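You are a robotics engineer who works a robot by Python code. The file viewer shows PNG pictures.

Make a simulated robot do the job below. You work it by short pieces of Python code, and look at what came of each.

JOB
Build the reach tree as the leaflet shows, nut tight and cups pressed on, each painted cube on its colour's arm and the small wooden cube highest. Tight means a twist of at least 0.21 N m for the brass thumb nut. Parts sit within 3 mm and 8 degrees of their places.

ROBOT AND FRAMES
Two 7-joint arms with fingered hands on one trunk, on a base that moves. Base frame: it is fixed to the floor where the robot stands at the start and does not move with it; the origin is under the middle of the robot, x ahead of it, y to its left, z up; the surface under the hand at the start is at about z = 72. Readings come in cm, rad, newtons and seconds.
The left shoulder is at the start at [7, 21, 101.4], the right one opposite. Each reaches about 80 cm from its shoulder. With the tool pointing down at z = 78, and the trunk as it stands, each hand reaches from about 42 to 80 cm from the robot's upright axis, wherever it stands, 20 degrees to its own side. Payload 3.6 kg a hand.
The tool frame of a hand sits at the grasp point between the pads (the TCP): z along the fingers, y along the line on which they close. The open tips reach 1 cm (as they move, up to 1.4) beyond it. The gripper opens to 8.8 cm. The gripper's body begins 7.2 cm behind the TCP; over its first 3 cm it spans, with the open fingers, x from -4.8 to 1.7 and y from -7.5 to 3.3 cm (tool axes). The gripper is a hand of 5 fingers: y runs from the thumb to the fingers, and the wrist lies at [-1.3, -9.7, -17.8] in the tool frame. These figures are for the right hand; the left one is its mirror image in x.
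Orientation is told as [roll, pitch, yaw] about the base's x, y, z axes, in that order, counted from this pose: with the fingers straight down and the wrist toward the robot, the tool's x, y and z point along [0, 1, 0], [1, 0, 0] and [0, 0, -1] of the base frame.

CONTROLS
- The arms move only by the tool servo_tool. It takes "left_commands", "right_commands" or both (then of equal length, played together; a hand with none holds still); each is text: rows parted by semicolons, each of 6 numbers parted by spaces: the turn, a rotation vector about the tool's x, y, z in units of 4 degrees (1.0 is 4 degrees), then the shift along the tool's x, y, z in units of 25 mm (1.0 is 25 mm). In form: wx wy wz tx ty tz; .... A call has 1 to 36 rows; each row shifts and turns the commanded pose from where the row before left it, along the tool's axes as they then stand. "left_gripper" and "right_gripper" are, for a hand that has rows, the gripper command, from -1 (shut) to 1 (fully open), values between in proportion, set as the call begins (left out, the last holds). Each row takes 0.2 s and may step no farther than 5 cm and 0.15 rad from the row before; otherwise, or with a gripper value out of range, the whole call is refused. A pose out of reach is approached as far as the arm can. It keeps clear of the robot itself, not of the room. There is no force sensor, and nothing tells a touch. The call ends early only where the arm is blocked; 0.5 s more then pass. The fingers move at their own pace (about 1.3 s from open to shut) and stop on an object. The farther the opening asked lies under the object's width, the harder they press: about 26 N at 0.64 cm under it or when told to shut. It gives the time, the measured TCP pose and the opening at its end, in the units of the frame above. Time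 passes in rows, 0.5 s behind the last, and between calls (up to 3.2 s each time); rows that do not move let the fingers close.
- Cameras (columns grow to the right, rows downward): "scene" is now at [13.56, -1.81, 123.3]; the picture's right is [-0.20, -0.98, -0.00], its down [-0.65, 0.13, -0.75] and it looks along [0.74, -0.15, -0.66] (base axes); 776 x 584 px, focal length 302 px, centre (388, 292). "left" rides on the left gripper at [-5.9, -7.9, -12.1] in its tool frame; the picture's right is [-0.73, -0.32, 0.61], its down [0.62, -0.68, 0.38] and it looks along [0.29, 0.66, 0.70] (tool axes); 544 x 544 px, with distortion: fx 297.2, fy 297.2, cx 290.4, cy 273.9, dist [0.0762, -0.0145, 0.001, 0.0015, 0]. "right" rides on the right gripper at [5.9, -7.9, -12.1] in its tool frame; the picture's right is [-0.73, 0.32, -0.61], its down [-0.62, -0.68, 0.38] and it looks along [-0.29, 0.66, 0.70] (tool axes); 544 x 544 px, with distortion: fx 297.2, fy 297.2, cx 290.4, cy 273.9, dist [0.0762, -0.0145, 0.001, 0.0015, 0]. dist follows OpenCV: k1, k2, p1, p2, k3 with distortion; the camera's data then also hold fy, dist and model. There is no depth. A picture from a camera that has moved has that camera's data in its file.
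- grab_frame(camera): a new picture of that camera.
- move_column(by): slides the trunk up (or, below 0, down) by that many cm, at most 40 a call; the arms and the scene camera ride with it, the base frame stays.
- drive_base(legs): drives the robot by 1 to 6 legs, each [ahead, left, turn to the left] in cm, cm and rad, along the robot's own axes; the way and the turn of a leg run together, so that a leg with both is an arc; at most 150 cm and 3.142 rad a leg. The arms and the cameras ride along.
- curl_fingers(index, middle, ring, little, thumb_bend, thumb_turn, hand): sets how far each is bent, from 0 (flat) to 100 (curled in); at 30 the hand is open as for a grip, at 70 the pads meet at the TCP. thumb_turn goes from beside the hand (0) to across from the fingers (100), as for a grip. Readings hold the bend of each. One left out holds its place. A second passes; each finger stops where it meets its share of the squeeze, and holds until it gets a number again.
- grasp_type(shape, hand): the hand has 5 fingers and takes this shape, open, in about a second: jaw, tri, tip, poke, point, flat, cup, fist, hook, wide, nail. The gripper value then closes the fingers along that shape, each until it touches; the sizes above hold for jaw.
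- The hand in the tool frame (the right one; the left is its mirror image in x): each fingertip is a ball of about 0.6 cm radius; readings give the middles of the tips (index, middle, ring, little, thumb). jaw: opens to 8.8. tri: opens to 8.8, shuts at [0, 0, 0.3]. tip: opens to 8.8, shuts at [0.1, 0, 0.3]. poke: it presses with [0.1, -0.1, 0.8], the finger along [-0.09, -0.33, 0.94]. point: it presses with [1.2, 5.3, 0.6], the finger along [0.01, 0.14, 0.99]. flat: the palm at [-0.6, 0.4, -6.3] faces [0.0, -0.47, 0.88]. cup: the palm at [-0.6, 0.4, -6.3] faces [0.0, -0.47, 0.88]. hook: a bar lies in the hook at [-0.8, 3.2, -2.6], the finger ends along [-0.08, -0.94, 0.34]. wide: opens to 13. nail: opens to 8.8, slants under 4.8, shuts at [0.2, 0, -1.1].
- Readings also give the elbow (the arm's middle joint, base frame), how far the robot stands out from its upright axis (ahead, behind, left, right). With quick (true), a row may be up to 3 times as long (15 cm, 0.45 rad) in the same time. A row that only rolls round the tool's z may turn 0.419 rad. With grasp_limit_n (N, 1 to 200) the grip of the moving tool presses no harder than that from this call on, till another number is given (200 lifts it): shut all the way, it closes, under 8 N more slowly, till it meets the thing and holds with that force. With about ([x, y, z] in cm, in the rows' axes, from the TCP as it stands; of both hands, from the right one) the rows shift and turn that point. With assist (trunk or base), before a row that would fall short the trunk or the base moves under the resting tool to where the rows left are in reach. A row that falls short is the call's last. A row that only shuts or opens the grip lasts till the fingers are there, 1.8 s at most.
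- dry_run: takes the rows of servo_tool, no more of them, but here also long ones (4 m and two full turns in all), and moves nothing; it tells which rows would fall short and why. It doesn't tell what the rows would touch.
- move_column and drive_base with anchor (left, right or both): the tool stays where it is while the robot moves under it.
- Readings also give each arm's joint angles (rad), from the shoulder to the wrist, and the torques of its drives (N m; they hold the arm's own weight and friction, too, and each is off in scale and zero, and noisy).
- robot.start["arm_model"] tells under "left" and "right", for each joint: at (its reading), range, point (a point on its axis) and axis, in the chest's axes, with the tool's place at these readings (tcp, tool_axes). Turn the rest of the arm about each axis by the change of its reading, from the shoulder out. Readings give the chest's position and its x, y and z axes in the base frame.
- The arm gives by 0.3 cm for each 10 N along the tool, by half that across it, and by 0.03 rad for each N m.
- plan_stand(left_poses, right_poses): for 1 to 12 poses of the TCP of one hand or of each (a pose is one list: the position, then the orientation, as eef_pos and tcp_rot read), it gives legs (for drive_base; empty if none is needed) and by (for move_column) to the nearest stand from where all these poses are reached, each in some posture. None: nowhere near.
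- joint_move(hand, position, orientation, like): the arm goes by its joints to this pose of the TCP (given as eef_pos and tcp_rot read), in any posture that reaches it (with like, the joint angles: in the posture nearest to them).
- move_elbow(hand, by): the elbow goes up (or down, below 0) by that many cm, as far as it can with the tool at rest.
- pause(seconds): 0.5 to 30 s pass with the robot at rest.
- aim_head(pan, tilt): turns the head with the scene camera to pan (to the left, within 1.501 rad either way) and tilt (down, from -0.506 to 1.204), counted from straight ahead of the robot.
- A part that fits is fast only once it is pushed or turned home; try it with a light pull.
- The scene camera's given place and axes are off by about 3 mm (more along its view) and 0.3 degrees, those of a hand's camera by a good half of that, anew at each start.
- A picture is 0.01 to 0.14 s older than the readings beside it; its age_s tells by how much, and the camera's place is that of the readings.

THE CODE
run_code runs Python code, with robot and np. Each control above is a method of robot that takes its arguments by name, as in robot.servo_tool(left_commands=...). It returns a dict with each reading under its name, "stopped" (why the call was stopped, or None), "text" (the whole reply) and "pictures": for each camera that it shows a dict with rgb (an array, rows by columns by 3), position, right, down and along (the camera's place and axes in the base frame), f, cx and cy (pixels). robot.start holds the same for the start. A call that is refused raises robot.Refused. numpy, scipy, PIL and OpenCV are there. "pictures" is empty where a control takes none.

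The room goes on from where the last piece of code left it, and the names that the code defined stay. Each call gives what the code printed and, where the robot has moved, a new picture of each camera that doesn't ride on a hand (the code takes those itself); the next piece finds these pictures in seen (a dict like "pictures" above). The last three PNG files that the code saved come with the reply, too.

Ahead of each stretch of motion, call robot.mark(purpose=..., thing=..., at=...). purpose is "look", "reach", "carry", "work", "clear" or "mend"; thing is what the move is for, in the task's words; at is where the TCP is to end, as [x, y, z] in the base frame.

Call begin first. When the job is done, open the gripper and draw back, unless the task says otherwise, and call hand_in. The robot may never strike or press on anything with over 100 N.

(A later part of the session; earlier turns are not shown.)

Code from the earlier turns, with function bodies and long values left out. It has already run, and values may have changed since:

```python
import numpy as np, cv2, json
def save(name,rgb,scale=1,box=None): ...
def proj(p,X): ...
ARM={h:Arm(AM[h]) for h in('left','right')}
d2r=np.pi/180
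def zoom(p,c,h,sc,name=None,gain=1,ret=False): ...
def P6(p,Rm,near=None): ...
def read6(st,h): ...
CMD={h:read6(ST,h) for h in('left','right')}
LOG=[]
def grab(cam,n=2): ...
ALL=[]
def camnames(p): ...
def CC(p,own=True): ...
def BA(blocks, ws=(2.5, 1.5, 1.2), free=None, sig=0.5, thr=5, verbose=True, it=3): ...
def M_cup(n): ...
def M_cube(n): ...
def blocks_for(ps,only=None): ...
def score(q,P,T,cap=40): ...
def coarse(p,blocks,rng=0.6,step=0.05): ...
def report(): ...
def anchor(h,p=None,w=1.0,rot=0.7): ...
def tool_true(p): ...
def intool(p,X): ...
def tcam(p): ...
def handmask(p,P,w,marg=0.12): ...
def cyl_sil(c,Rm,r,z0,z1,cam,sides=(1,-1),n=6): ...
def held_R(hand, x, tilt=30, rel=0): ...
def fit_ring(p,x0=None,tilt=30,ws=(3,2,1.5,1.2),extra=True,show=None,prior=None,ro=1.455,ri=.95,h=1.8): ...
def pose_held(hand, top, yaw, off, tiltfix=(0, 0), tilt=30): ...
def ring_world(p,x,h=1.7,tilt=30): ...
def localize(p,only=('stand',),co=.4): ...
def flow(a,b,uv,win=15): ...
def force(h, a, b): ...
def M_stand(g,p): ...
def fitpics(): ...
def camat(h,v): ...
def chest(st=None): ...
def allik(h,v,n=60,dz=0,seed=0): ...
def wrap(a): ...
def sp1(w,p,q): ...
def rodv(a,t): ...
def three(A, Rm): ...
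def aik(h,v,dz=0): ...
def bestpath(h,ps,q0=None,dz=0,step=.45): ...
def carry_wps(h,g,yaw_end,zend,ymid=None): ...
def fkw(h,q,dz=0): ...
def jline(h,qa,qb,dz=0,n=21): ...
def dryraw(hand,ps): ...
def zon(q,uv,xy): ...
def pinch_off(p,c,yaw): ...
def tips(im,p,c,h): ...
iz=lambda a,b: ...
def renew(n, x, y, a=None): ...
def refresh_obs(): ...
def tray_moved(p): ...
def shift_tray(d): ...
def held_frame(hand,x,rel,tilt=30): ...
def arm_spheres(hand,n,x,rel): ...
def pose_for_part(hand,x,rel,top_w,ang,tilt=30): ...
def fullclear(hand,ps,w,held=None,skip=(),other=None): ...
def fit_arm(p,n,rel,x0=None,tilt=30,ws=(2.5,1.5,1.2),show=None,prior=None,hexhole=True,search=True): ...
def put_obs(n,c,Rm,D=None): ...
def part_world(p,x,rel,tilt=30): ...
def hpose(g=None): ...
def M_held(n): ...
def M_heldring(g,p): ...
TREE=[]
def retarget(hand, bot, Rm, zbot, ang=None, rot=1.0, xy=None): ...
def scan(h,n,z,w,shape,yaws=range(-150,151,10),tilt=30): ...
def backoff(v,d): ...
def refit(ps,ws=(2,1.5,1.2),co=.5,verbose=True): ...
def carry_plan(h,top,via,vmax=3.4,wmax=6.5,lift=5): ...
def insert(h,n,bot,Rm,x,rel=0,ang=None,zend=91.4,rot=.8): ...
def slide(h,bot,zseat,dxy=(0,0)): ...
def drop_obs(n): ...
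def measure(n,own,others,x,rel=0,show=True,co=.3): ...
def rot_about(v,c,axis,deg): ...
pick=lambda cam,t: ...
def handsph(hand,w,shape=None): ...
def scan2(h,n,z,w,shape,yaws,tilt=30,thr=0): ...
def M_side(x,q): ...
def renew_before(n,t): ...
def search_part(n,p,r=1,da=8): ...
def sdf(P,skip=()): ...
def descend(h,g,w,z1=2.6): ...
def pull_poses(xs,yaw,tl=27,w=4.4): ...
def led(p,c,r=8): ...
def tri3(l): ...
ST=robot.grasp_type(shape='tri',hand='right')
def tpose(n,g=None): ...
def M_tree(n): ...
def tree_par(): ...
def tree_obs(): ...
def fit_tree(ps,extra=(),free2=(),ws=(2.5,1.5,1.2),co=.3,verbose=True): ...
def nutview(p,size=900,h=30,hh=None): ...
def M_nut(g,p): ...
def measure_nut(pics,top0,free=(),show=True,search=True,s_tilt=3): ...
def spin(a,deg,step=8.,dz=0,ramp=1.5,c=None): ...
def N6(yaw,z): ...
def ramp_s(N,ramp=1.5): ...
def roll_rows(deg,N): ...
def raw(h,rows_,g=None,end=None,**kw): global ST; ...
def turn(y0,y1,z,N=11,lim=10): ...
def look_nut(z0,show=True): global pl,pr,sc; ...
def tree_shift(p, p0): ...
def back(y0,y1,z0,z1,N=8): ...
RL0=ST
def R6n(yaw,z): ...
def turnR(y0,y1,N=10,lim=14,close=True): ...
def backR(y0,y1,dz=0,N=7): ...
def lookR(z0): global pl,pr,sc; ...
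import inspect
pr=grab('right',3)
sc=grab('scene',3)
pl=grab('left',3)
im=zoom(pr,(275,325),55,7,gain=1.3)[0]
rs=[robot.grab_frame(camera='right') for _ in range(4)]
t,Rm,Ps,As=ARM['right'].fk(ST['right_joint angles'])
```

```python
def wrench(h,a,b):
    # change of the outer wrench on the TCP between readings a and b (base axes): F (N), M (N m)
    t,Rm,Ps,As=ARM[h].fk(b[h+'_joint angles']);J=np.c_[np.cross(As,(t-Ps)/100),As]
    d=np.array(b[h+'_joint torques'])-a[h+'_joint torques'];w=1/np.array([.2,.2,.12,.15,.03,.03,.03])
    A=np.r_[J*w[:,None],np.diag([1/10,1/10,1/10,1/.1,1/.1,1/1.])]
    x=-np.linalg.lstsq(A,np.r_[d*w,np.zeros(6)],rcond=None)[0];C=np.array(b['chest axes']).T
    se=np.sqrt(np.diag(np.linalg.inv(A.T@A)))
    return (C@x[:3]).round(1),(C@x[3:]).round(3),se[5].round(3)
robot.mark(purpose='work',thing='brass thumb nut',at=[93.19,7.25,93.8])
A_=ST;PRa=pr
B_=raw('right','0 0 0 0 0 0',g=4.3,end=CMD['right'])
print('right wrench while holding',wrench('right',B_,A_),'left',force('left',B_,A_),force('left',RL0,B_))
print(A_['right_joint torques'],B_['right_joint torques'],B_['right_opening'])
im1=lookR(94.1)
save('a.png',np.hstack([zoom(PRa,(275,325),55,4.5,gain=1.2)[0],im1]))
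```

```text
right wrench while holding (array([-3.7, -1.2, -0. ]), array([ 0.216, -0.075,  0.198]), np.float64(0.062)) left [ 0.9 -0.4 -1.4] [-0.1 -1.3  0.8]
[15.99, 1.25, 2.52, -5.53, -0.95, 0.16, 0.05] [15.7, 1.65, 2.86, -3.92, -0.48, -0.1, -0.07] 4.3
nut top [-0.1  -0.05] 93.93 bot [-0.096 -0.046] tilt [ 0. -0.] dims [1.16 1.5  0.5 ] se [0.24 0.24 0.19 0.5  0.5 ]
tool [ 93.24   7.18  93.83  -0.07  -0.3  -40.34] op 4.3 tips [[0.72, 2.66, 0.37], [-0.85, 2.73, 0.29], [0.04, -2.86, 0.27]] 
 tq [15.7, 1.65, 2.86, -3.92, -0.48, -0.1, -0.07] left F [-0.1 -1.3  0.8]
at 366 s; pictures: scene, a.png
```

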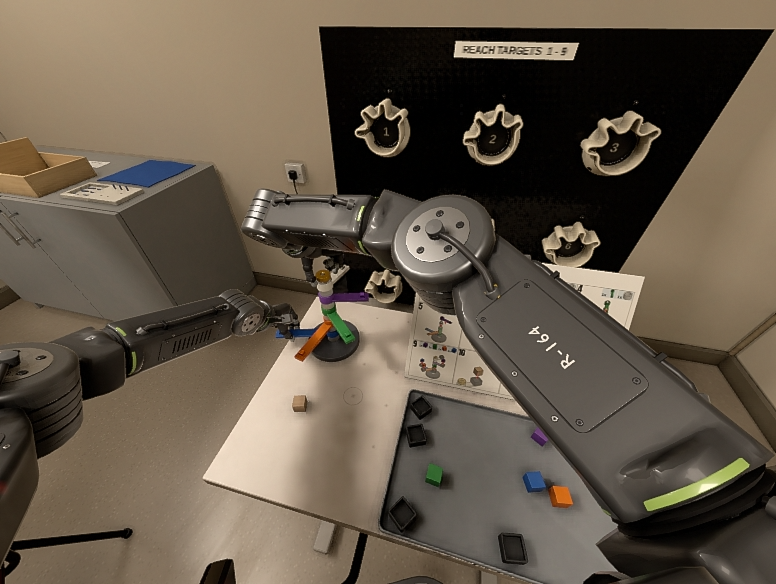

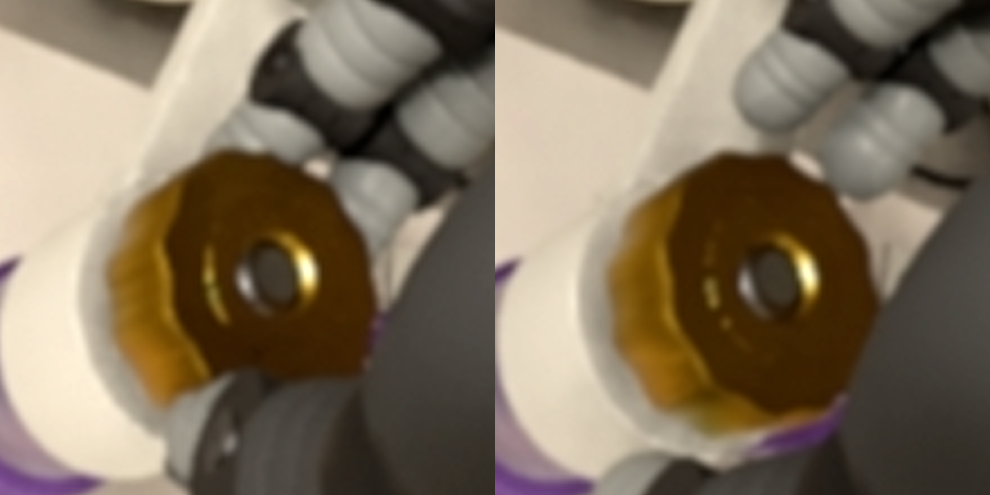

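```python
PRb=pr
r=roll_rows(80,6)
B0=raw('right',r,end=R6n(40,93.88))
im1=lookR(94.05);PRc=pr;RB=ST
def unwrap(p,c,z,r0=.9,r1=2.0,a0=0,a1=360):
    q=CC(p);A=np.arange(a0,a1,.5)*d2r;R_=np.arange(r0,r1,.01)
    P=np.stack([c[0]+R_[:,None]*np.cos(A),c[1]+R_[:,None]*np.sin(A),np.full((len(R_),len(A)),z)],-1).reshape(-1,3)
    u=proj(q,P).reshape(len(R_),len(A),2).astype(np.float32)
    return cv2.remap(p['rgb'],u[...,0],u[...,1],cv2.INTER_CUBIC)
top,_=hpose();print(top)
U=[unwrap(PRb,(93.05,7.25),93.95),unwrap(PRc,top[:2],top[2])]
save('a.png',np.hstack([zoom(PRb,(275,325),55,4.5,gain=1.2)[0],im1]));save('b.png',(np.vstack(U).astype(float)*1.6).clip(0,255).astype(np.uint8),1.5)
```

```text
Traceback (most recent call last):
  File "code24", line 39, in occluded
    sp=spheres_world(p['st'],p['cam']);v=sp[None,:,:3]-P[:,None];t=np.clip((v*d[:,None]).sum(2),0,Ln-2.5)
  File "code24", line 24, in spheres_world
    out.append(np.c_[v[:3]+o[k,:3]@R6(v).T,o[k,3]])
                                   ~~^^^
  File "code22", line 7, in R6
    def R6(v): return rpy2R(np.radians(v[3:6]))
                      ~~~~~^^^^^^^^^^^^^^^^^^^^
  File "code5", line 9, in rpy2R
    def rpy2R(r): return Rot.from_euler('xyz',r).as_matrix()@B0
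                         ~~~~~~~~~~~~~~~~~~~~~~~~~~~~~~~~~~~^~~
ValueError: matmul: Input operand 1 does not have enough dimensions (has 0, gufunc core with signature (n?,k),(k,m?)->(n?,m?) requires 1)
at 368 s; pictures: scene
```

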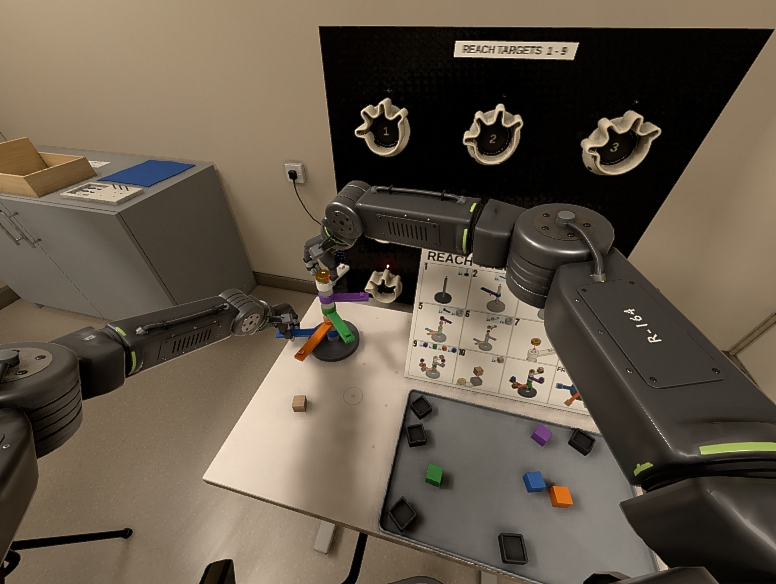

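```python
B0=np.array([[0,1,0],[1,0,0],[0,0,-1.]])
import types
used=set()
def names(co):
    s=set(co.co_names)
    for c in co.co_consts:
        if isinstance(c,types.CodeType):s|=names(c)
    return s
for k,v in list(globals().items()):
    if isinstance(v,types.FunctionType) and v.__code__.co_filename.startswith('code'):used|=names(v.__code__)
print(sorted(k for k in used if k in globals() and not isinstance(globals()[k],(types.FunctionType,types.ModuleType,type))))
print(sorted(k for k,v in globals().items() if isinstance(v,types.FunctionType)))
im1=lookR(94.05);PRc=pr;RB=ST
def unwrap(p,c,z,r0=.9,r1=2.0,a0=0,a1=360):
    q=CC(p);A=np.arange(a0,a1,.5)*d2r;R_=np.arange(r0,r1,.01)
    P=np.stack([c[0]+R_[:,None]*np.cos(A),c[1]+R_[:,None]*np.sin(A),np.full((len(R_),len(A)),z)],-1).reshape(-1,3)
    u=proj(q,P).reshape(len(R_),len(A),2).astype(np.float32)
    return cv2.remap(p['rgb'],u[...,0],u[...,1],cv2.INTER_CUBIC)
top,_=hpose();print(top)
UU=[unwrap(PRb,(93.05,7.25),93.95),unwrap(PRc,top[:2],top[2])]
save('a.png',np.hstack([zoom(PRb,(275,325),55,4.5,gain=1.2)[0],im1]));save('b.png',(np.vstack(UU).astype(float)*1.6).clip(0,255).astype(np.uint8),1.5)
```

```text
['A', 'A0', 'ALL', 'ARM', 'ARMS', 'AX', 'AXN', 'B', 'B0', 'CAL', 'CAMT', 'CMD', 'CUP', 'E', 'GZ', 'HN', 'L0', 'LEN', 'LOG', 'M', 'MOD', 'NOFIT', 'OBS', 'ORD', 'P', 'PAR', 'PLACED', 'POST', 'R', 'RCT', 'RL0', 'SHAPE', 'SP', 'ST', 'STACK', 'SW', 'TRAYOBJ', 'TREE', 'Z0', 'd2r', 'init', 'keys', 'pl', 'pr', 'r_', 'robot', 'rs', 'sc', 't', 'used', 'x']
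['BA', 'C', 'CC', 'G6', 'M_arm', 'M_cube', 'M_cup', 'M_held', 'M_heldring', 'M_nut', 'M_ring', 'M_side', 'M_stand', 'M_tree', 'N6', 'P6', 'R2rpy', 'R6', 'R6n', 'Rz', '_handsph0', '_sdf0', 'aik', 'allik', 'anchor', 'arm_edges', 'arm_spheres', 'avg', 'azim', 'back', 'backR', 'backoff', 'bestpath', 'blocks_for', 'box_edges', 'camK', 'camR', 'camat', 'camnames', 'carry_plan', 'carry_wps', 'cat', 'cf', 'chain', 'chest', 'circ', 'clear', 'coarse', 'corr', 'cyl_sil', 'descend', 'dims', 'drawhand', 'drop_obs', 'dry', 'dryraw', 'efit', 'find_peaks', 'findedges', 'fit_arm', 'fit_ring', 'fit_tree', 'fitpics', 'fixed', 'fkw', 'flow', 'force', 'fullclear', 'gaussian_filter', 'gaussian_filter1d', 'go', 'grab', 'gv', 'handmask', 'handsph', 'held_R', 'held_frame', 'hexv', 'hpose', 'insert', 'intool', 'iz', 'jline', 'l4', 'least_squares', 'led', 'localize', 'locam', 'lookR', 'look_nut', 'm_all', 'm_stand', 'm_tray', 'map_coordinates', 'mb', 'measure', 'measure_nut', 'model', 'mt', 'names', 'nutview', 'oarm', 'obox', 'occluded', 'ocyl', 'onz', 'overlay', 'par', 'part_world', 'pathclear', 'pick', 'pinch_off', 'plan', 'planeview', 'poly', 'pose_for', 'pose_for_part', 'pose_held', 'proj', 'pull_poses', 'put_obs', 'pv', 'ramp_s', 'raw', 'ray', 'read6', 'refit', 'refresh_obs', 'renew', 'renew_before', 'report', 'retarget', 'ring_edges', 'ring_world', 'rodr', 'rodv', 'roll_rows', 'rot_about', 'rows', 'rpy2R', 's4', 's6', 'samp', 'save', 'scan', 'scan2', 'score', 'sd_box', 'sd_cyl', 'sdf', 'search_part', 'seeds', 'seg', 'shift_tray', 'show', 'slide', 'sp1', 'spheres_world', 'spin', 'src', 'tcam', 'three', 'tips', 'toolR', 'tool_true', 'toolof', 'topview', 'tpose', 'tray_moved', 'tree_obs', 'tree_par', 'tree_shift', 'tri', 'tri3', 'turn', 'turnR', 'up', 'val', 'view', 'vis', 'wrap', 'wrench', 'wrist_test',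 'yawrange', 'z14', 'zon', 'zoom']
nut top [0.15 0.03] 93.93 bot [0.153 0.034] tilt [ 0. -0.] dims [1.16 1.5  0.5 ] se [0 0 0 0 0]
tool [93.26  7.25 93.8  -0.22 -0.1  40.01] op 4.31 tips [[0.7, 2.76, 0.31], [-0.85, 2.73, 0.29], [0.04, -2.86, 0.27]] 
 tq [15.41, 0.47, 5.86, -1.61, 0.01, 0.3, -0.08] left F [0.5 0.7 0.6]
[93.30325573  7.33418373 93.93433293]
at 368 s; pictures: a.png, b.png
```

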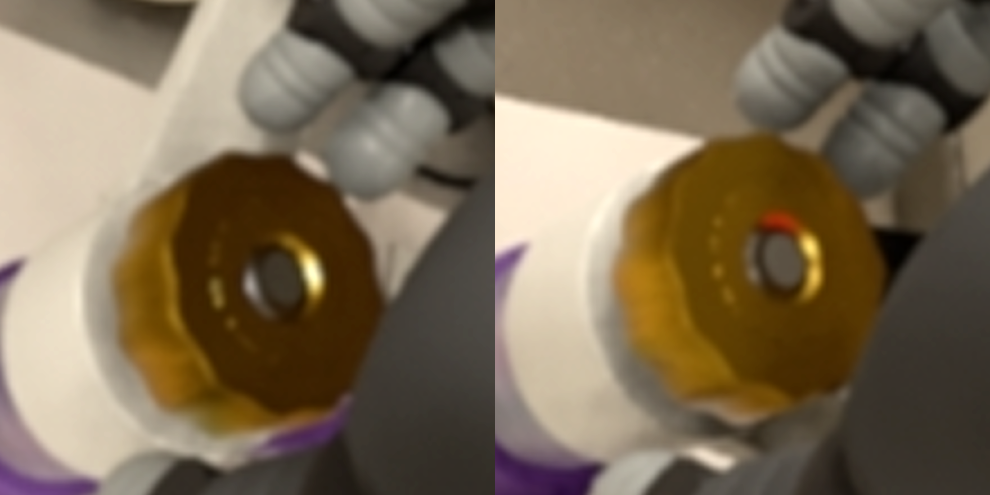

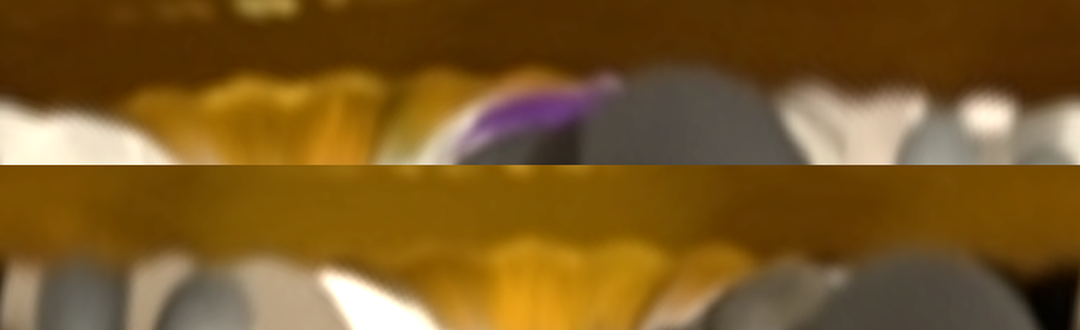

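```python
def nutstate(ref,refL):
    global pr,pl,sc
    pr=grab('right',4);pl=grab('left',3);sc=grab('scene',3);pr['zlo']=99;pr['hide_top']=True
    bl=blocks_for([pr],['stand']+TREE);coarse(pr,bl,.3);ow=camnames(pr)[1];BA(bl,ws=(2,1.5),free=lambda k:k in ow,verbose=False)
    print('tool',P6(*tool_true(pr),near=CMD['right'][5]).round(2),'read',read6(ST,'right').round(2),'op',ST['right_opening'],'tips',np.array(ST['right_fingertips'])[[0,1,4]].tolist())
    print(' tq',ST['right_joint torques'],'wrench',wrench('right',ref,ST),'left',force('left',refL,ST),wrench('left',refL,ST)[1],ST['left_opening'],ST['left_eef_pos'])
    return zoom(pr,(275,325),55,4.5,gain=1.2)[0],(unwrap(pr,(93.17,7.28),94.0).astype(float)*1.6).clip(0,255).astype(np.uint8)
robot.mark(purpose='work',thing='brass thumb nut',at=[93.19,7.25,93.88])
PLa=pl;RBL=ST
raw('right','0 0 0 0 0 0; '+roll_rows(-20,4),g=0,end=R6n(20,93.88),grasp_limit_n=24)
i2,u2=nutstate(RB,RBL);u1=(unwrap(PRc,(93.17,7.28),94.0).astype(float)*1.6).clip(0,255).astype(np.uint8)
save('a.png',np.hstack([im1,i2]));save('b.png',np.vstack([u1,u2]),1.5)
save('c.png',np.hstack([PLa['rgb'],pl['rgb']]))
```

```text
tool [93.3   7.34 93.82 -0.3  -0.14 20.19] read [93.18  7.17 93.87 -0.06 -0.11 20.34] op 1.98 tips [[0.78, 1.74, 0.43], [-0.74, 1.79, 0.32], [-0.08, -1.75, 0.11]]
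 tq [18.12, 0.72, 6.38, -3.83, -0.78, 0.28, 0.01] wrench (array([-3.9, -0.4, -3.1]), array([ 0.383, -0.013,  0.36 ]), np.float64(0.051)) left [ 1.   0.6 -1.1] [ 0.107  0.131 -0.011] 1.32 [94.28, 17.04, 75.98]
at 370 s; pictures: scene, a.png, b.png, c.png
```

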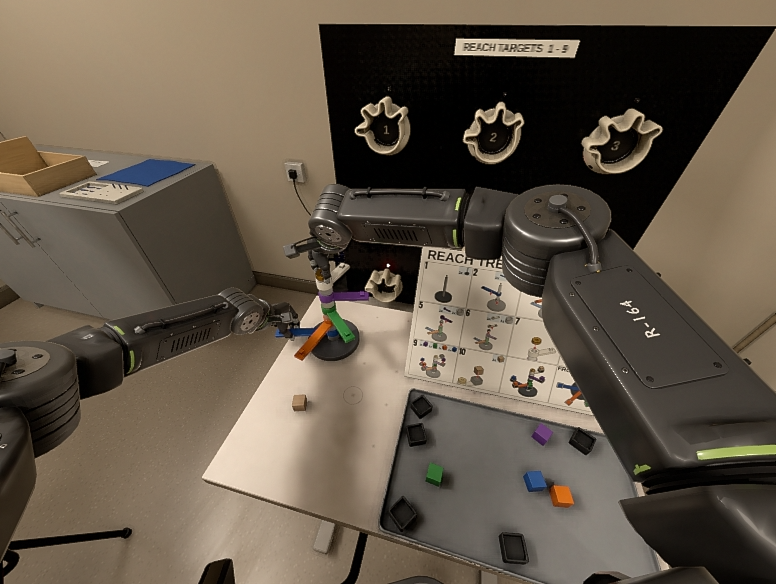

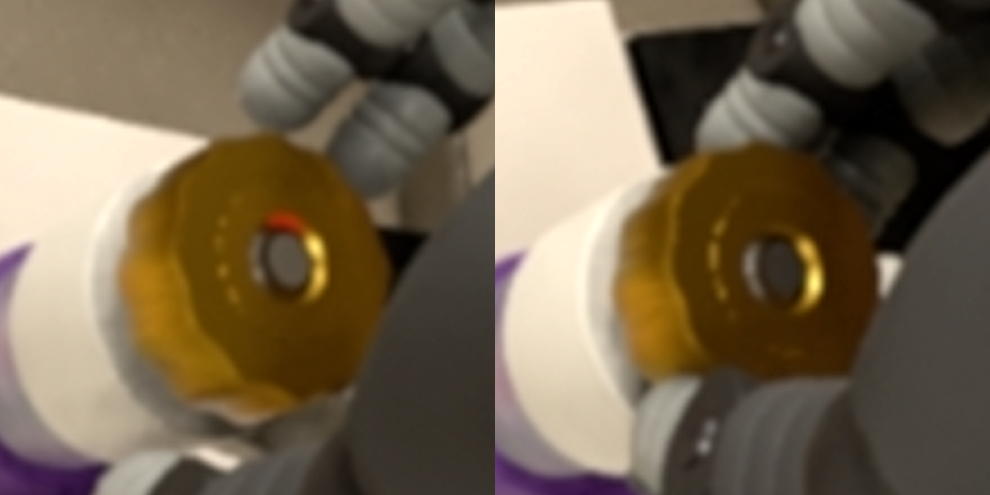

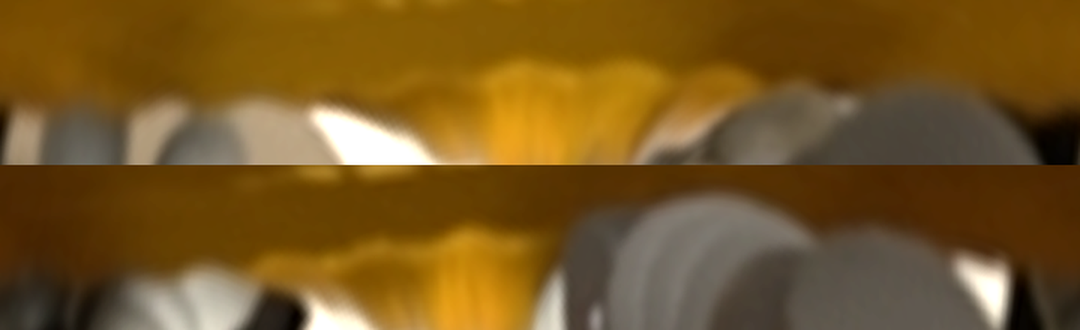

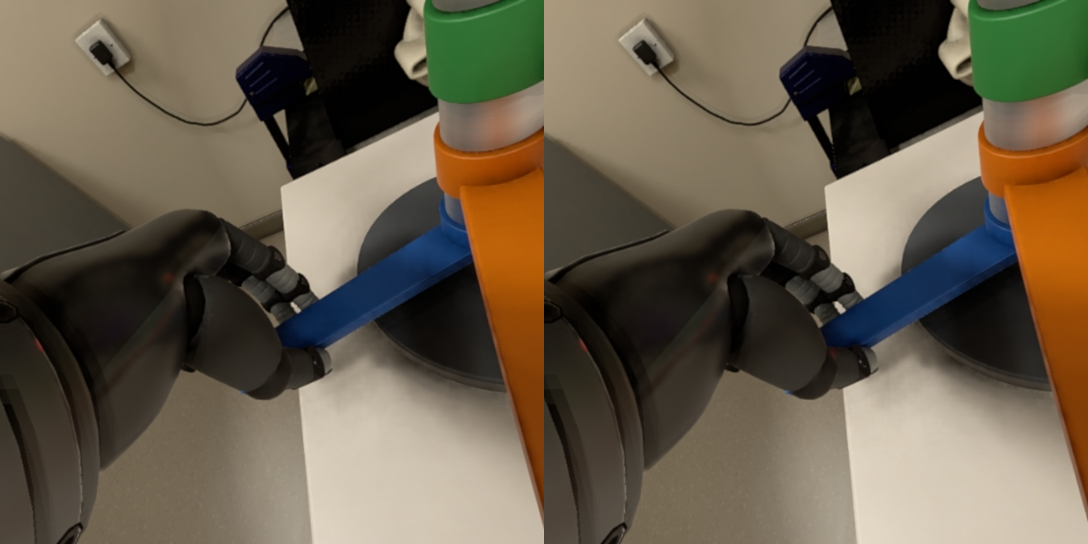

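```python
raw('right',roll_rows(-40,5),end=R6n(-20,93.88))
i3,u3=nutstate(RB,RBL)
save('a.png',np.hstack([i2,i3]));save('b.png',np.vstack([u1,u2,u3]),1.5)
save('c.png',np.hstack([PLa['rgb'],pl['rgb']]))
```

```text
tool [ 93.27   7.2   93.81  -0.03   0.04 -19.65] read [ 93.14   7.16  93.87   0.     0.17 -19.54] op 1.98 tips [[1.02, 1.7, 0.36], [-0.74, 1.79, 0.32], [0.0, -1.91, 0.16]]
 tq [17.39, 0.94, 5.04, -4.51, -1.17, 0.11, 0.1] wrench (array([-6. , -0.2, -1.4]), array([ 0.478, -0.011,  0.434]), np.float64(0.056)) left [-0.1  1.   0.2] [0.144 0.018 0.076] 1.32 [94.29, 17.05, 75.98]
at 372 s; pictures: scene, a.png, b.png, c.png
```

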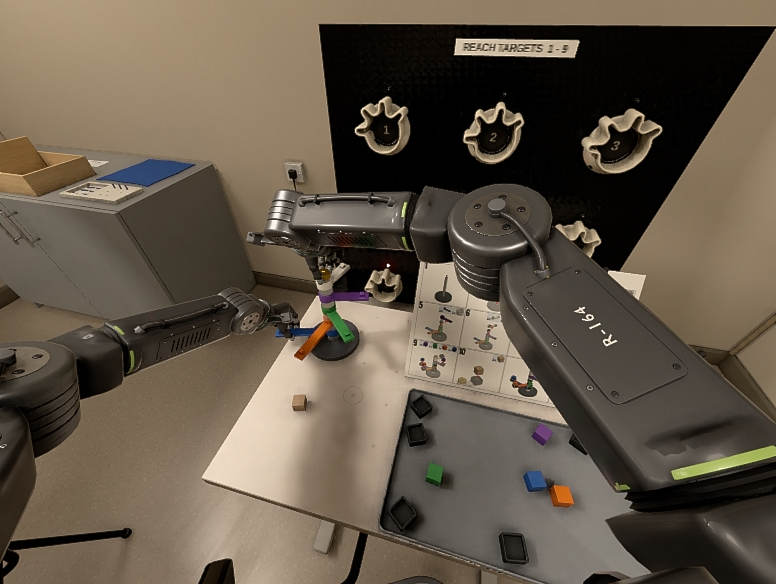

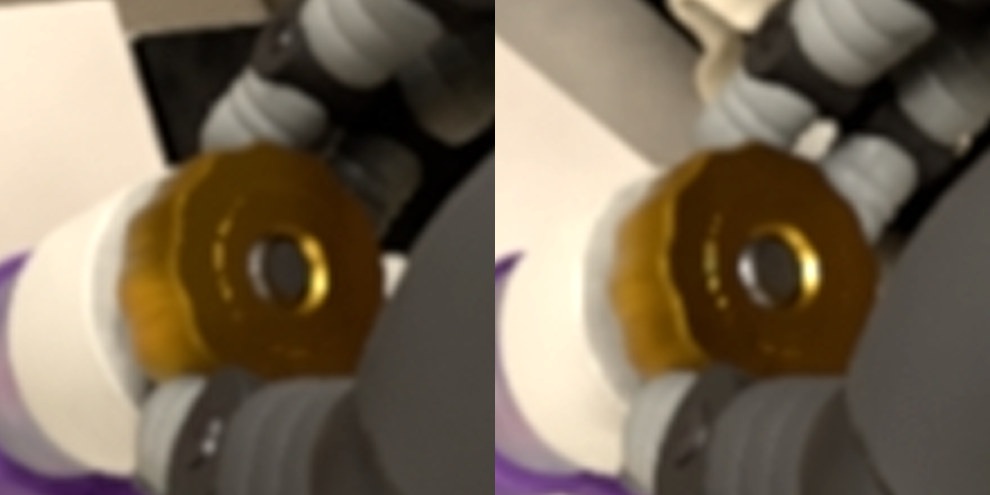

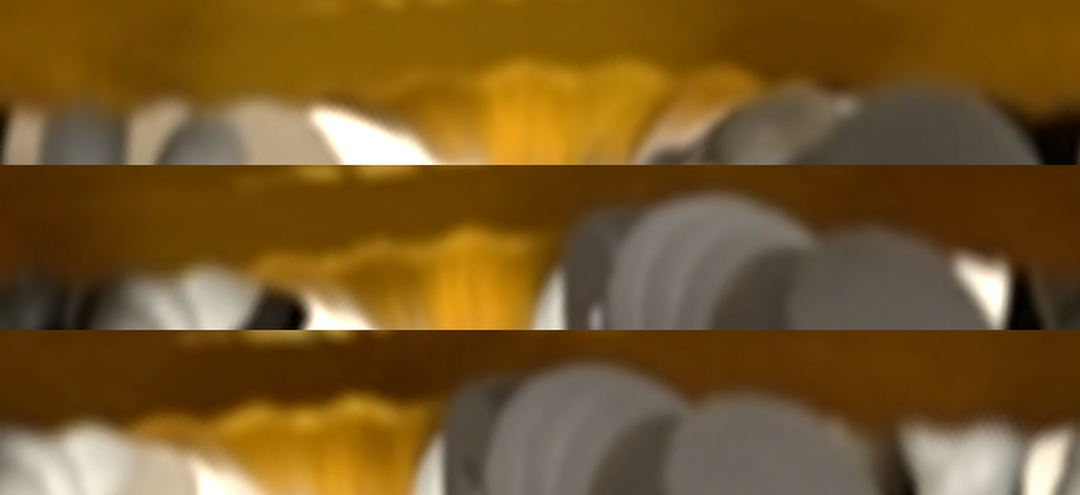

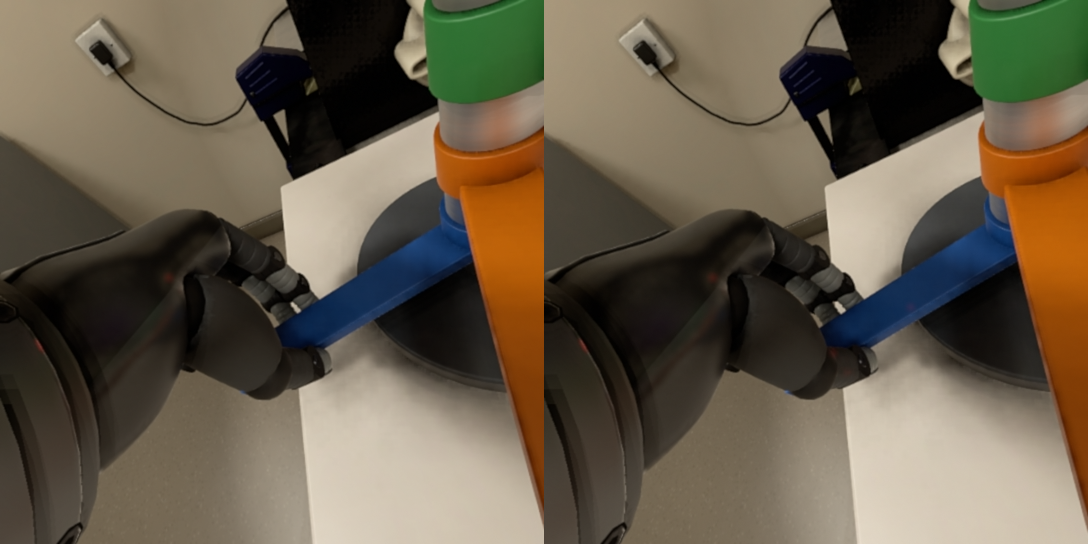

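```python
raw('right',roll_rows(-15,3),end=R6n(-35,93.88))
i4,u4=nutstate(B_,RBL)
save('a.png',np.hstack([i3,i4]));save('b.png',np.vstack([u1,u2,u3,u4]),1.5)
print(ST['right_joint angles'],B_['right_joint angles'])
```

```text
tool [ 93.27   7.18  93.8   -0.19  -0.17 -34.8 ] read [ 93.14   7.18  93.87   0.    -0.11 -34.72] op 1.97 tips [[1.02, 1.7, 0.36], [-0.74, 1.79, 0.32], [0.0, -1.91, 0.16]]
 tq [17.49, 1.64, 4.08, -5.44, -1.25, -0.02, 0.06] wrench (array([-2.1, -1.1, -4.3]), array([ 0.215, -0.008,  0.192]), np.float64(0.061)) left [ 0.4  0.3 -0.5] [-0.006  0.1   -0.07 ] 1.32 [94.4, 17.21, 76.02]
[1.751, -0.12, -1.962, 0.853, 1.323, -1.426, 1.688] [1.766, -0.188, -2.068, 0.757, 1.443, -1.424, 1.728]
at 373 s; pictures: scene, a.png, b.png
```

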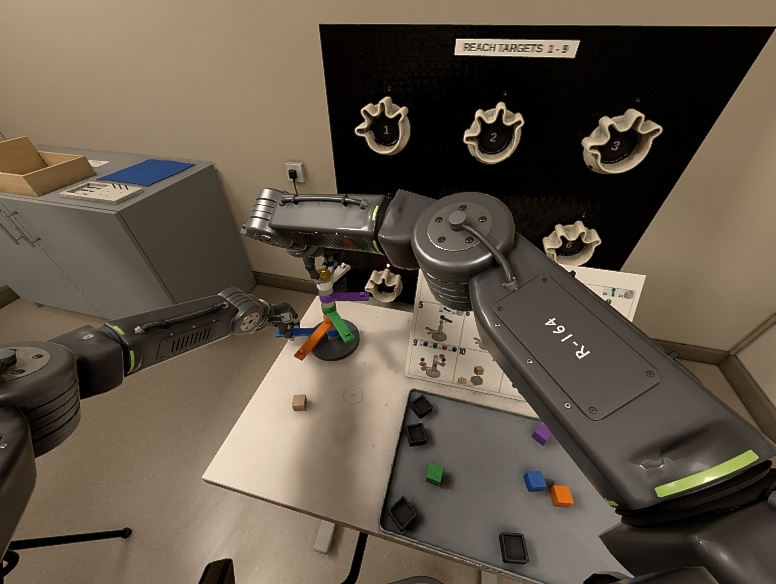

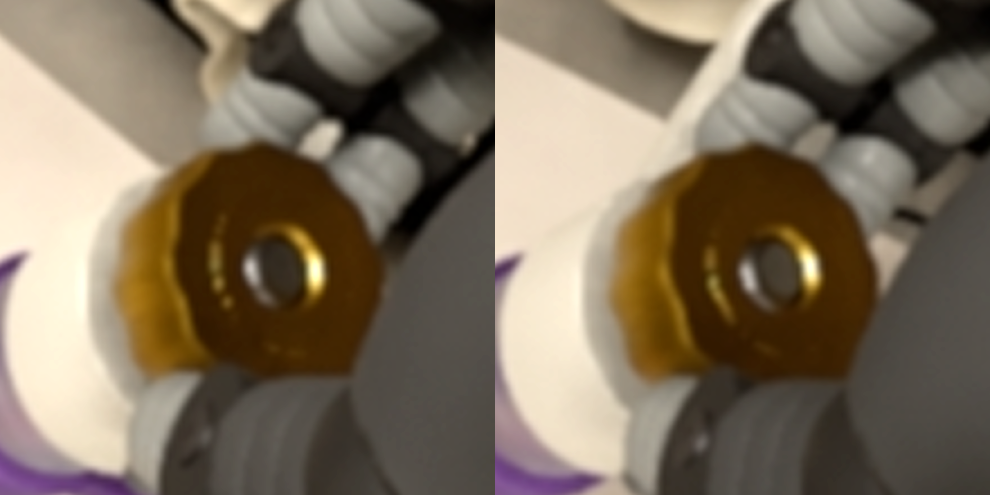

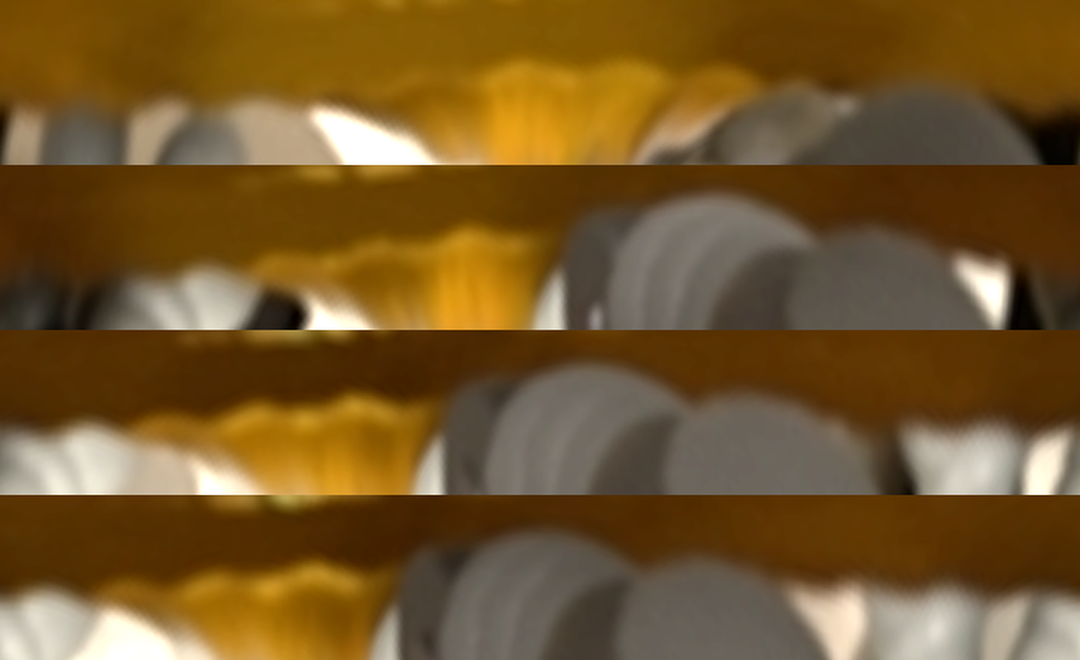

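```python
LL={round(r['clock'],1):r for c,r in LOG}
for t_ in (292.1,299.4,306.4,313.7,320.8,328.2,335.6,342.7,350.0):
    print(t_,LL[t_]['left_joint torques'],wrench('left',LL[352.7],LL[t_])[:2],np.degrees(LL[t_]['left_tcp_rot'][2]).round(2))
print(LL[352.7]['left_joint torques'],np.degrees(LL[352.7]['left_tcp_rot'][2]))
for c,r in LOG[-8:]:print(r['clock'],r['left_joint torques'],r['left_eef_pos'],r['left_tcp_rot'],r['left_fingertips'][0],r['left_fingertips'][1],r['left_fingertips'][4],r['chest position'])
```

```text
292.1 [17.85, -0.03, 4.91, -0.62, 0.3, 0.21, -0.06] (array([-0.1, -0.8, -1.1]), array([-0.021, -0.116,  0.118])) -64.97
299.4 [18.25, -0.26, 4.94, -0.23, 0.52, -0.19, 0.0] (array([ 2.3, -1.2, -2.2]), array([-0.053, -0.114,  0.11 ])) -67.84
306.4 [17.57, -1.12, 4.7, 0.28, 0.61, -0.03, 0.0] (array([ 1.7,  0.6, -0.8]), array([-0.07 , -0.081,  0.099])) -67.67
313.7 [16.89, 0.04, 4.22, -0.27, 0.38, -0.44, -0.02] (array([ 2.8, -1.7, -0.1]), array([-0.003, -0.115,  0.13 ])) -68.01
320.8 [17.34, -1.59, 5.07, 0.54, 0.71, 0.25, 0.02] (array([ 0.8,  1.9, -0.4]), array([-0.035, -0.058,  0.072])) -67.84
328.2 [17.84, -1.15, 4.25, -0.37, 0.44, 0.02, 0.08] (array([ 1. ,  0.4, -0.5]), array([-0.168, -0.14 , -0.02 ])) -67.95
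335.6 [18.1, -0.07, 4.12, -0.17, 0.25, -0.09, 0.0] (array([ 1.6, -1. , -0.9]), array([-0.179, -0.039,  0.001])) -68.07
342.7 [17.09, 0.42, 4.31, 0.19, 0.44, -0.3, -0.03] (array([ 2.9, -1.6, -0.3]), array([ 0.061, -0.024,  0.105])) -67.9
350.0 [17.39, -1.16, 4.94, 0.49, 0.78, -0.28, 0.04] (array([ 3.2,  0.3, -1.3]), array([-0.021, -0.095,  0.113])) -68.07
[17.57, 0.02, 4.43, 0.02, 0.33, 0.34, -0.01] -67.95279450251563
359.1 [16.15, -0.44, 4.62, -1.08, -0.05, 0.53, -0.04] [94.26, 17.0, 76.02] [-0.213, 0.001, -0.1] [-0.79, 2.66, 0.31] [0.67, 2.71, 0.25] [0.01, -2.77, 0.28] [28.31, 1.59, 111.87]
360.7 [16.64, 0.07, 4.49, -0.8, -0.12, 0.4, -0.02] [94.26, 16.99, 75.99] [-0.213, 0.001, -0.099] [-0.77, 1.23, 0.42] [0.82, 1.22, 0.31] [-0.03, -1.63, 0.27] [28.31, 1.59, 111.87]
364.5 [16.7, 1.49, 4.13, -1.13, -0.23, 0.18, -0.06] [94.23, 16.97, 76.01] [-0.213, 0.001, -0.099] [-0.67, 1.16, 0.36] [0.82, 1.22, 0.31] [0.02, -1.72, 0.28] [28.28, 1.64, 112.1]
366.1 [16.33, 0.71, 3.92, -1.4, -0.23, 0.14, -0.09] [94.26, 16.99, 76.0] [-0.213, 0.001, -0.099] [-0.78, 1.22, 0.36] [0.82, 1.22, 0.31] [0.02, -1.72, 0.28] [28.22, 1.66, 112.04]
367.9 [16.04, -0.61, 4.47, -0.46, 0.01, 0.39, -0.12] [94.29, 17.02, 75.99] [-0.213, 0.0, -0.098] [-0.78, 1.22, 0.36] [0.63, 1.13, 0.29] [0.02, -1.72, 0.28] [28.24, 1.64, 111.99]
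370.3 [16.36, -0.55, 4.58, 0.23, 0.13, 0.53, -0.05] [94.28, 17.04, 75.98] [-0.213, 0.002, -0.098] [-0.89, 1.08, 0.48] [0.69, 1.23, 0.28] [-0.12, -1.83, 0.31] [28.21, 1.6, 111.71]
371.7 [15.65, -0.85, 4.7, -0.09, 0.15, 0.55, -0.1] [94.29, 17.05, 75.98] [-0.213, 0.0, -0.098] [-0.89, 1.08, 0.48] [0.69, 1.23, 0.28] [-0.12, -1.83, 0.31] [28.2, 1.61, 111.71]
372.8 [16.18, -0.6, 4.55, -0.04, 0.03, 0.45, -0.06] [94.4, 17.21, 76.02] [-0.213, 0.0, -0.098] [-0.89, 1.08, 0.48] [0.69, 1.23, 0.28] [-0.12, -1.83, 0.31] [28.2, 1.63, 111.71]
at 373 s; pictures: none, as the robot has not moved
```

```python
robot.mark(purpose='work',thing='brass thumb nut',at=[93.19,7.25,93.88])
A2=ST
B2=raw('right','0 0 0 0 0 0',g=4.3,end=CMD['right'])
print('held',wrench('right',B2,A2),A2['right_joint torques'],B2['right_joint torques'],read6(A2,'right').round(2),read6(B2,'right').round(2))
PRd=grab('right',3)
raw('right',roll_rows(95,7),end=R6n(60,93.88))
im1=lookR(94.0);PRe=pr;RB=ST;RBL=ST
u1=(unwrap(pr,(93.17,7.28),94.0).astype(float)*1.6).clip(0,255).astype(np.uint8)
save('a.png',np.hstack([zoom(PRd,(275,325),55,4.5,gain=1.2)[0],im1]));save('b.png',zoom(sc,proj(CC(sc),np.array([93.15,7.3,93.])),22,16,gain=1.2)[0])
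```

```text
held (array([-3.4, -0. , -3.9]), array([ 0.089, -0.182,  0.158]), np.float64(0.061)) [17.49, 1.64, 4.08, -5.44, -1.25, -0.02, 0.06] [15.55, 0.91, 3.4, -3.2, -0.48, -0.08, -0.04] [ 93.14   7.18  93.87   0.    -0.11 -34.72] [ 93.3    7.23  93.92  -0.11  -0.11 -34.84]
nut top [-0.06 -0.09] 93.73 bot [-0.064 -0.091] tilt [-0. -0.] dims [1.16 1.5  0.5 ] se [0.05 0.05 0.08 0.5  0.5 ]
tool [93.26  7.32 94.03 -0.05  0.14 60.22] op 4.32 tips [[0.72, 2.79, 0.45], [-0.7, 2.79, 0.33], [0.05, -2.8, 0.33]] 
 tq [15.79, -0.72, 5.59, 0.3, 0.28, 0.22, -0.1] left F [0.3 2.5 0.9]
at 377 s; pictures: scene, a.png, b.png
```

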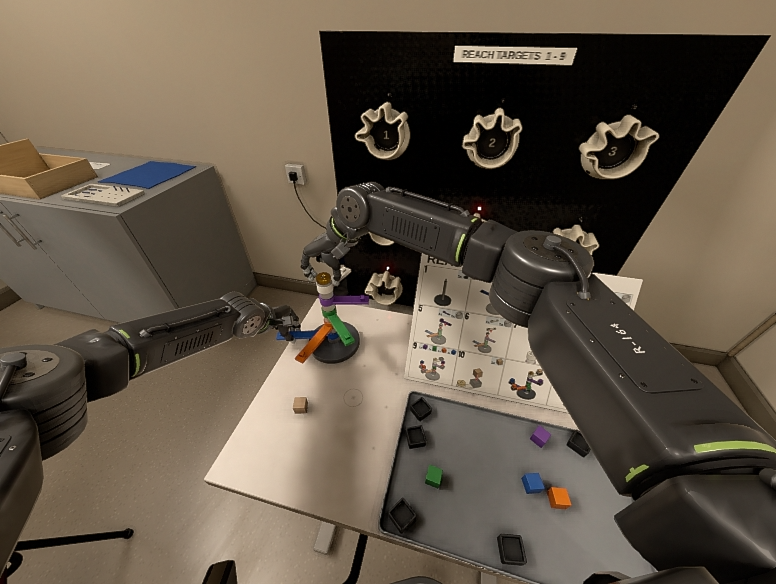

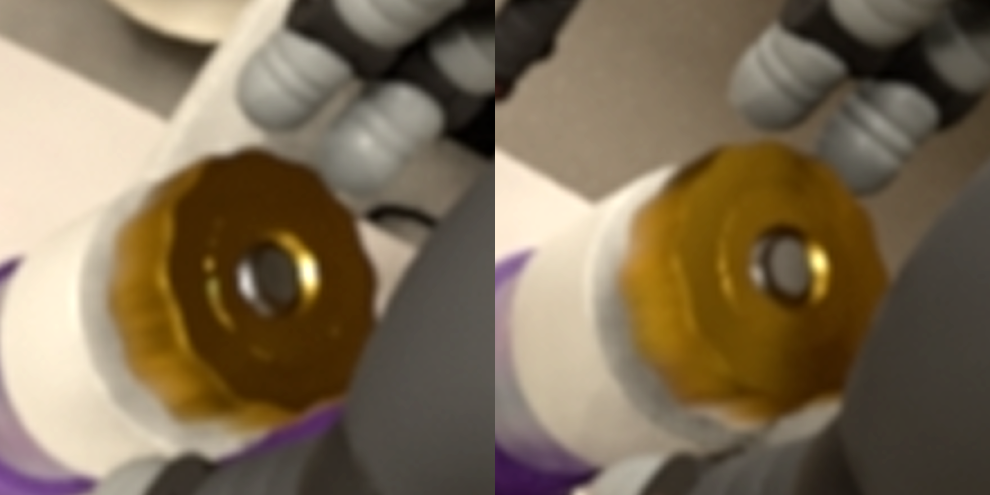

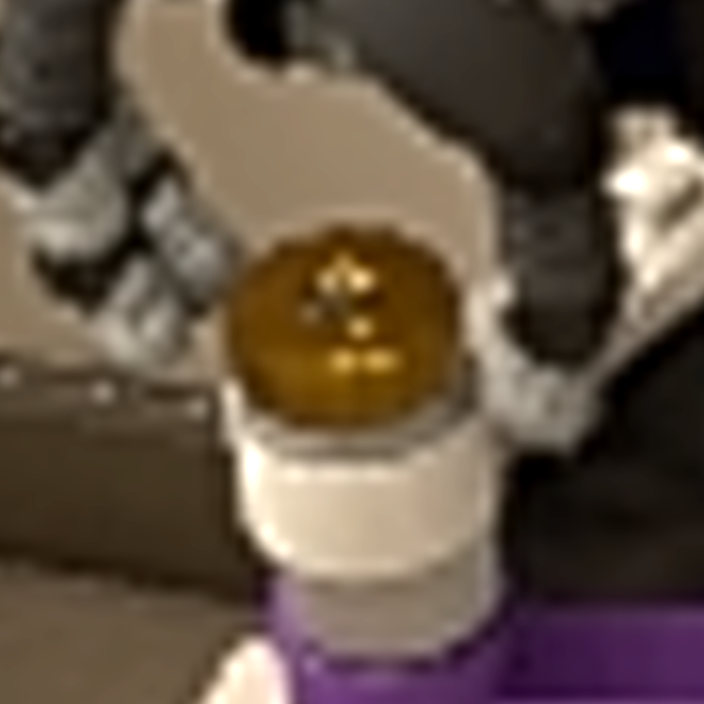

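```python
raw('right','0 0 0 0 0 0; '+roll_rows(-45,5),g=0,end=R6n(15,93.88),grasp_limit_n=24)
i2,u2=nutstate(RB,RBL)
save('a.png',np.hstack([im1,i2]));save('b.png',np.vstack([u1,u2]),1.5)
save('c.png',np.hstack([PLa['rgb'],pl['rgb']]))
```

```text
tool [93.32  7.39 93.79 -0.55 -0.15 15.26] read [93.17  7.36 93.85 -0.34 -0.11 15.3 ] op 2.14 tips [[0.81, 1.62, 0.29], [-0.78, 1.82, 0.33], [-0.15, -1.82, 0.18]]
 tq [17.82, 2.09, 5.55, -3.76, -0.96, -0.15, -0.04] wrench (array([-7.6,  2.4, -1.8]), array([ 0.194, -0.243,  0.278]), np.float64(0.05)) left [ 1.7 -2.2 -2.5] [0.086 0.045 0.068] 1.31 [94.42, 17.22, 76.02]
at 380 s; pictures: scene, a.png, b.png, c.png
```

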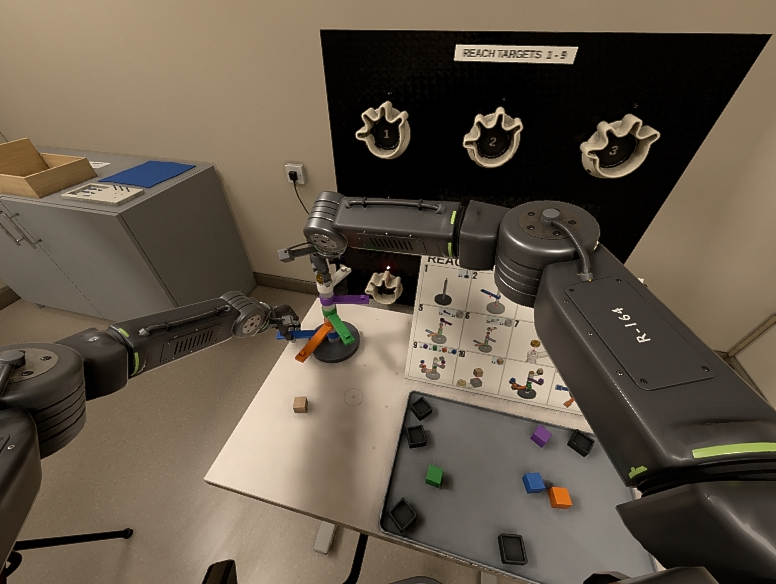

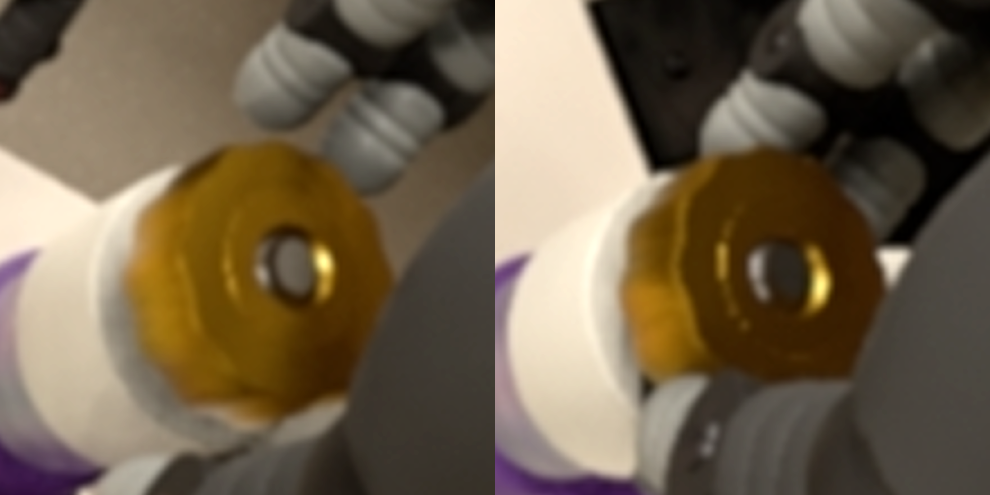

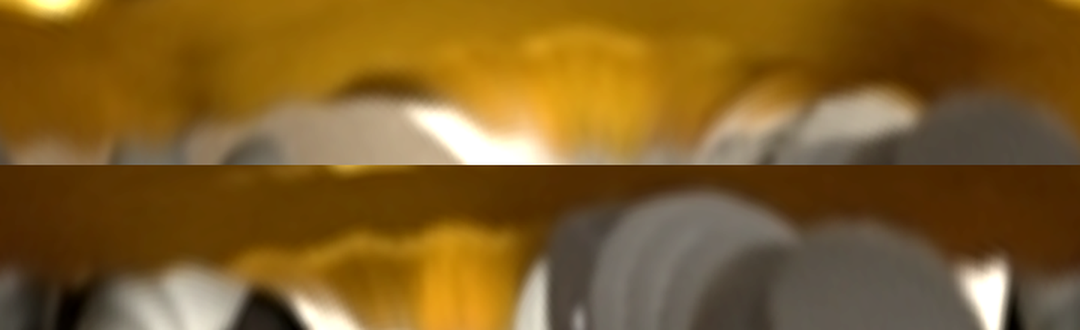

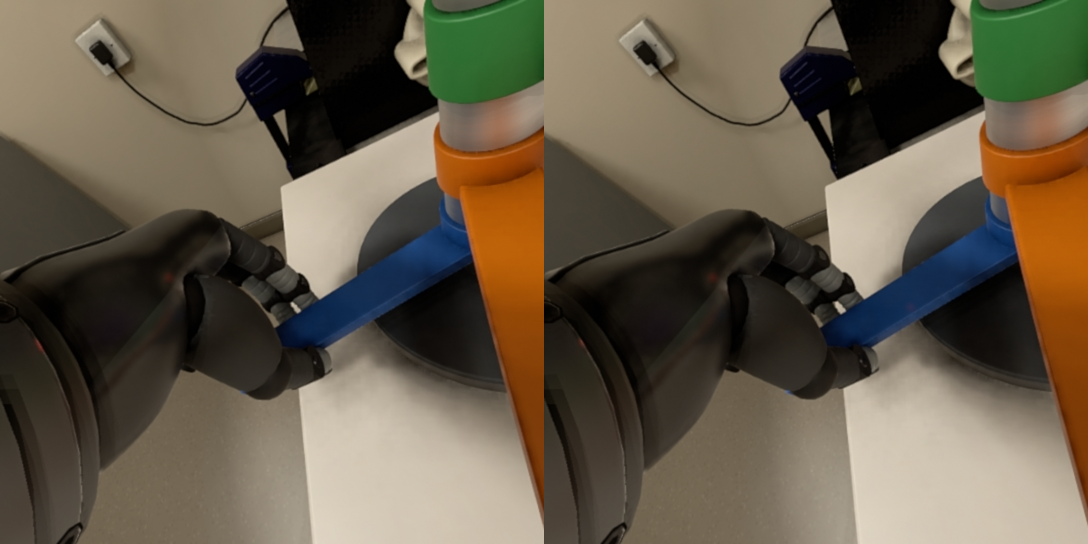

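```python
raw('right',roll_rows(-50,5),end=R6n(-35,93.88))
i3,u3=nutstate(B2,RBL)
save('a.png',np.hstack([i2,i3]));save('b.png',np.vstack([u4,u2,u3]),1.5)
print(ST['right_joint angles'],B2['right_joint angles'])
```

```text
tool [ 93.34   7.27  93.81  -0.17   0.13 -34.83] read [ 93.33   7.37  93.82   0.     0.06 -34.66] op 2.09 tips [[0.81, 1.62, 0.29], [-0.76, 1.77, 0.35], [-0.21, -1.94, 0.24]]
 tq [17.22, 3.11, 2.19, -5.57, -1.13, -0.7, 0.05] wrench (array([-2.5,  3.5, -2.1]), array([ 0.021, -0.177,  0.217]), np.float64(0.06)) left [ 1.9 -2.1 -1.7] [0.015 0.064 0.017] 1.21 [94.42, 17.24, 76.03]
[1.742, -0.126, -1.979, 0.846, 1.333, -1.41, 1.691] [1.751, -0.122, -1.96, 0.85, 1.325, -1.428, 1.684]
at 381 s; pictures: scene, a.png, b.png
```

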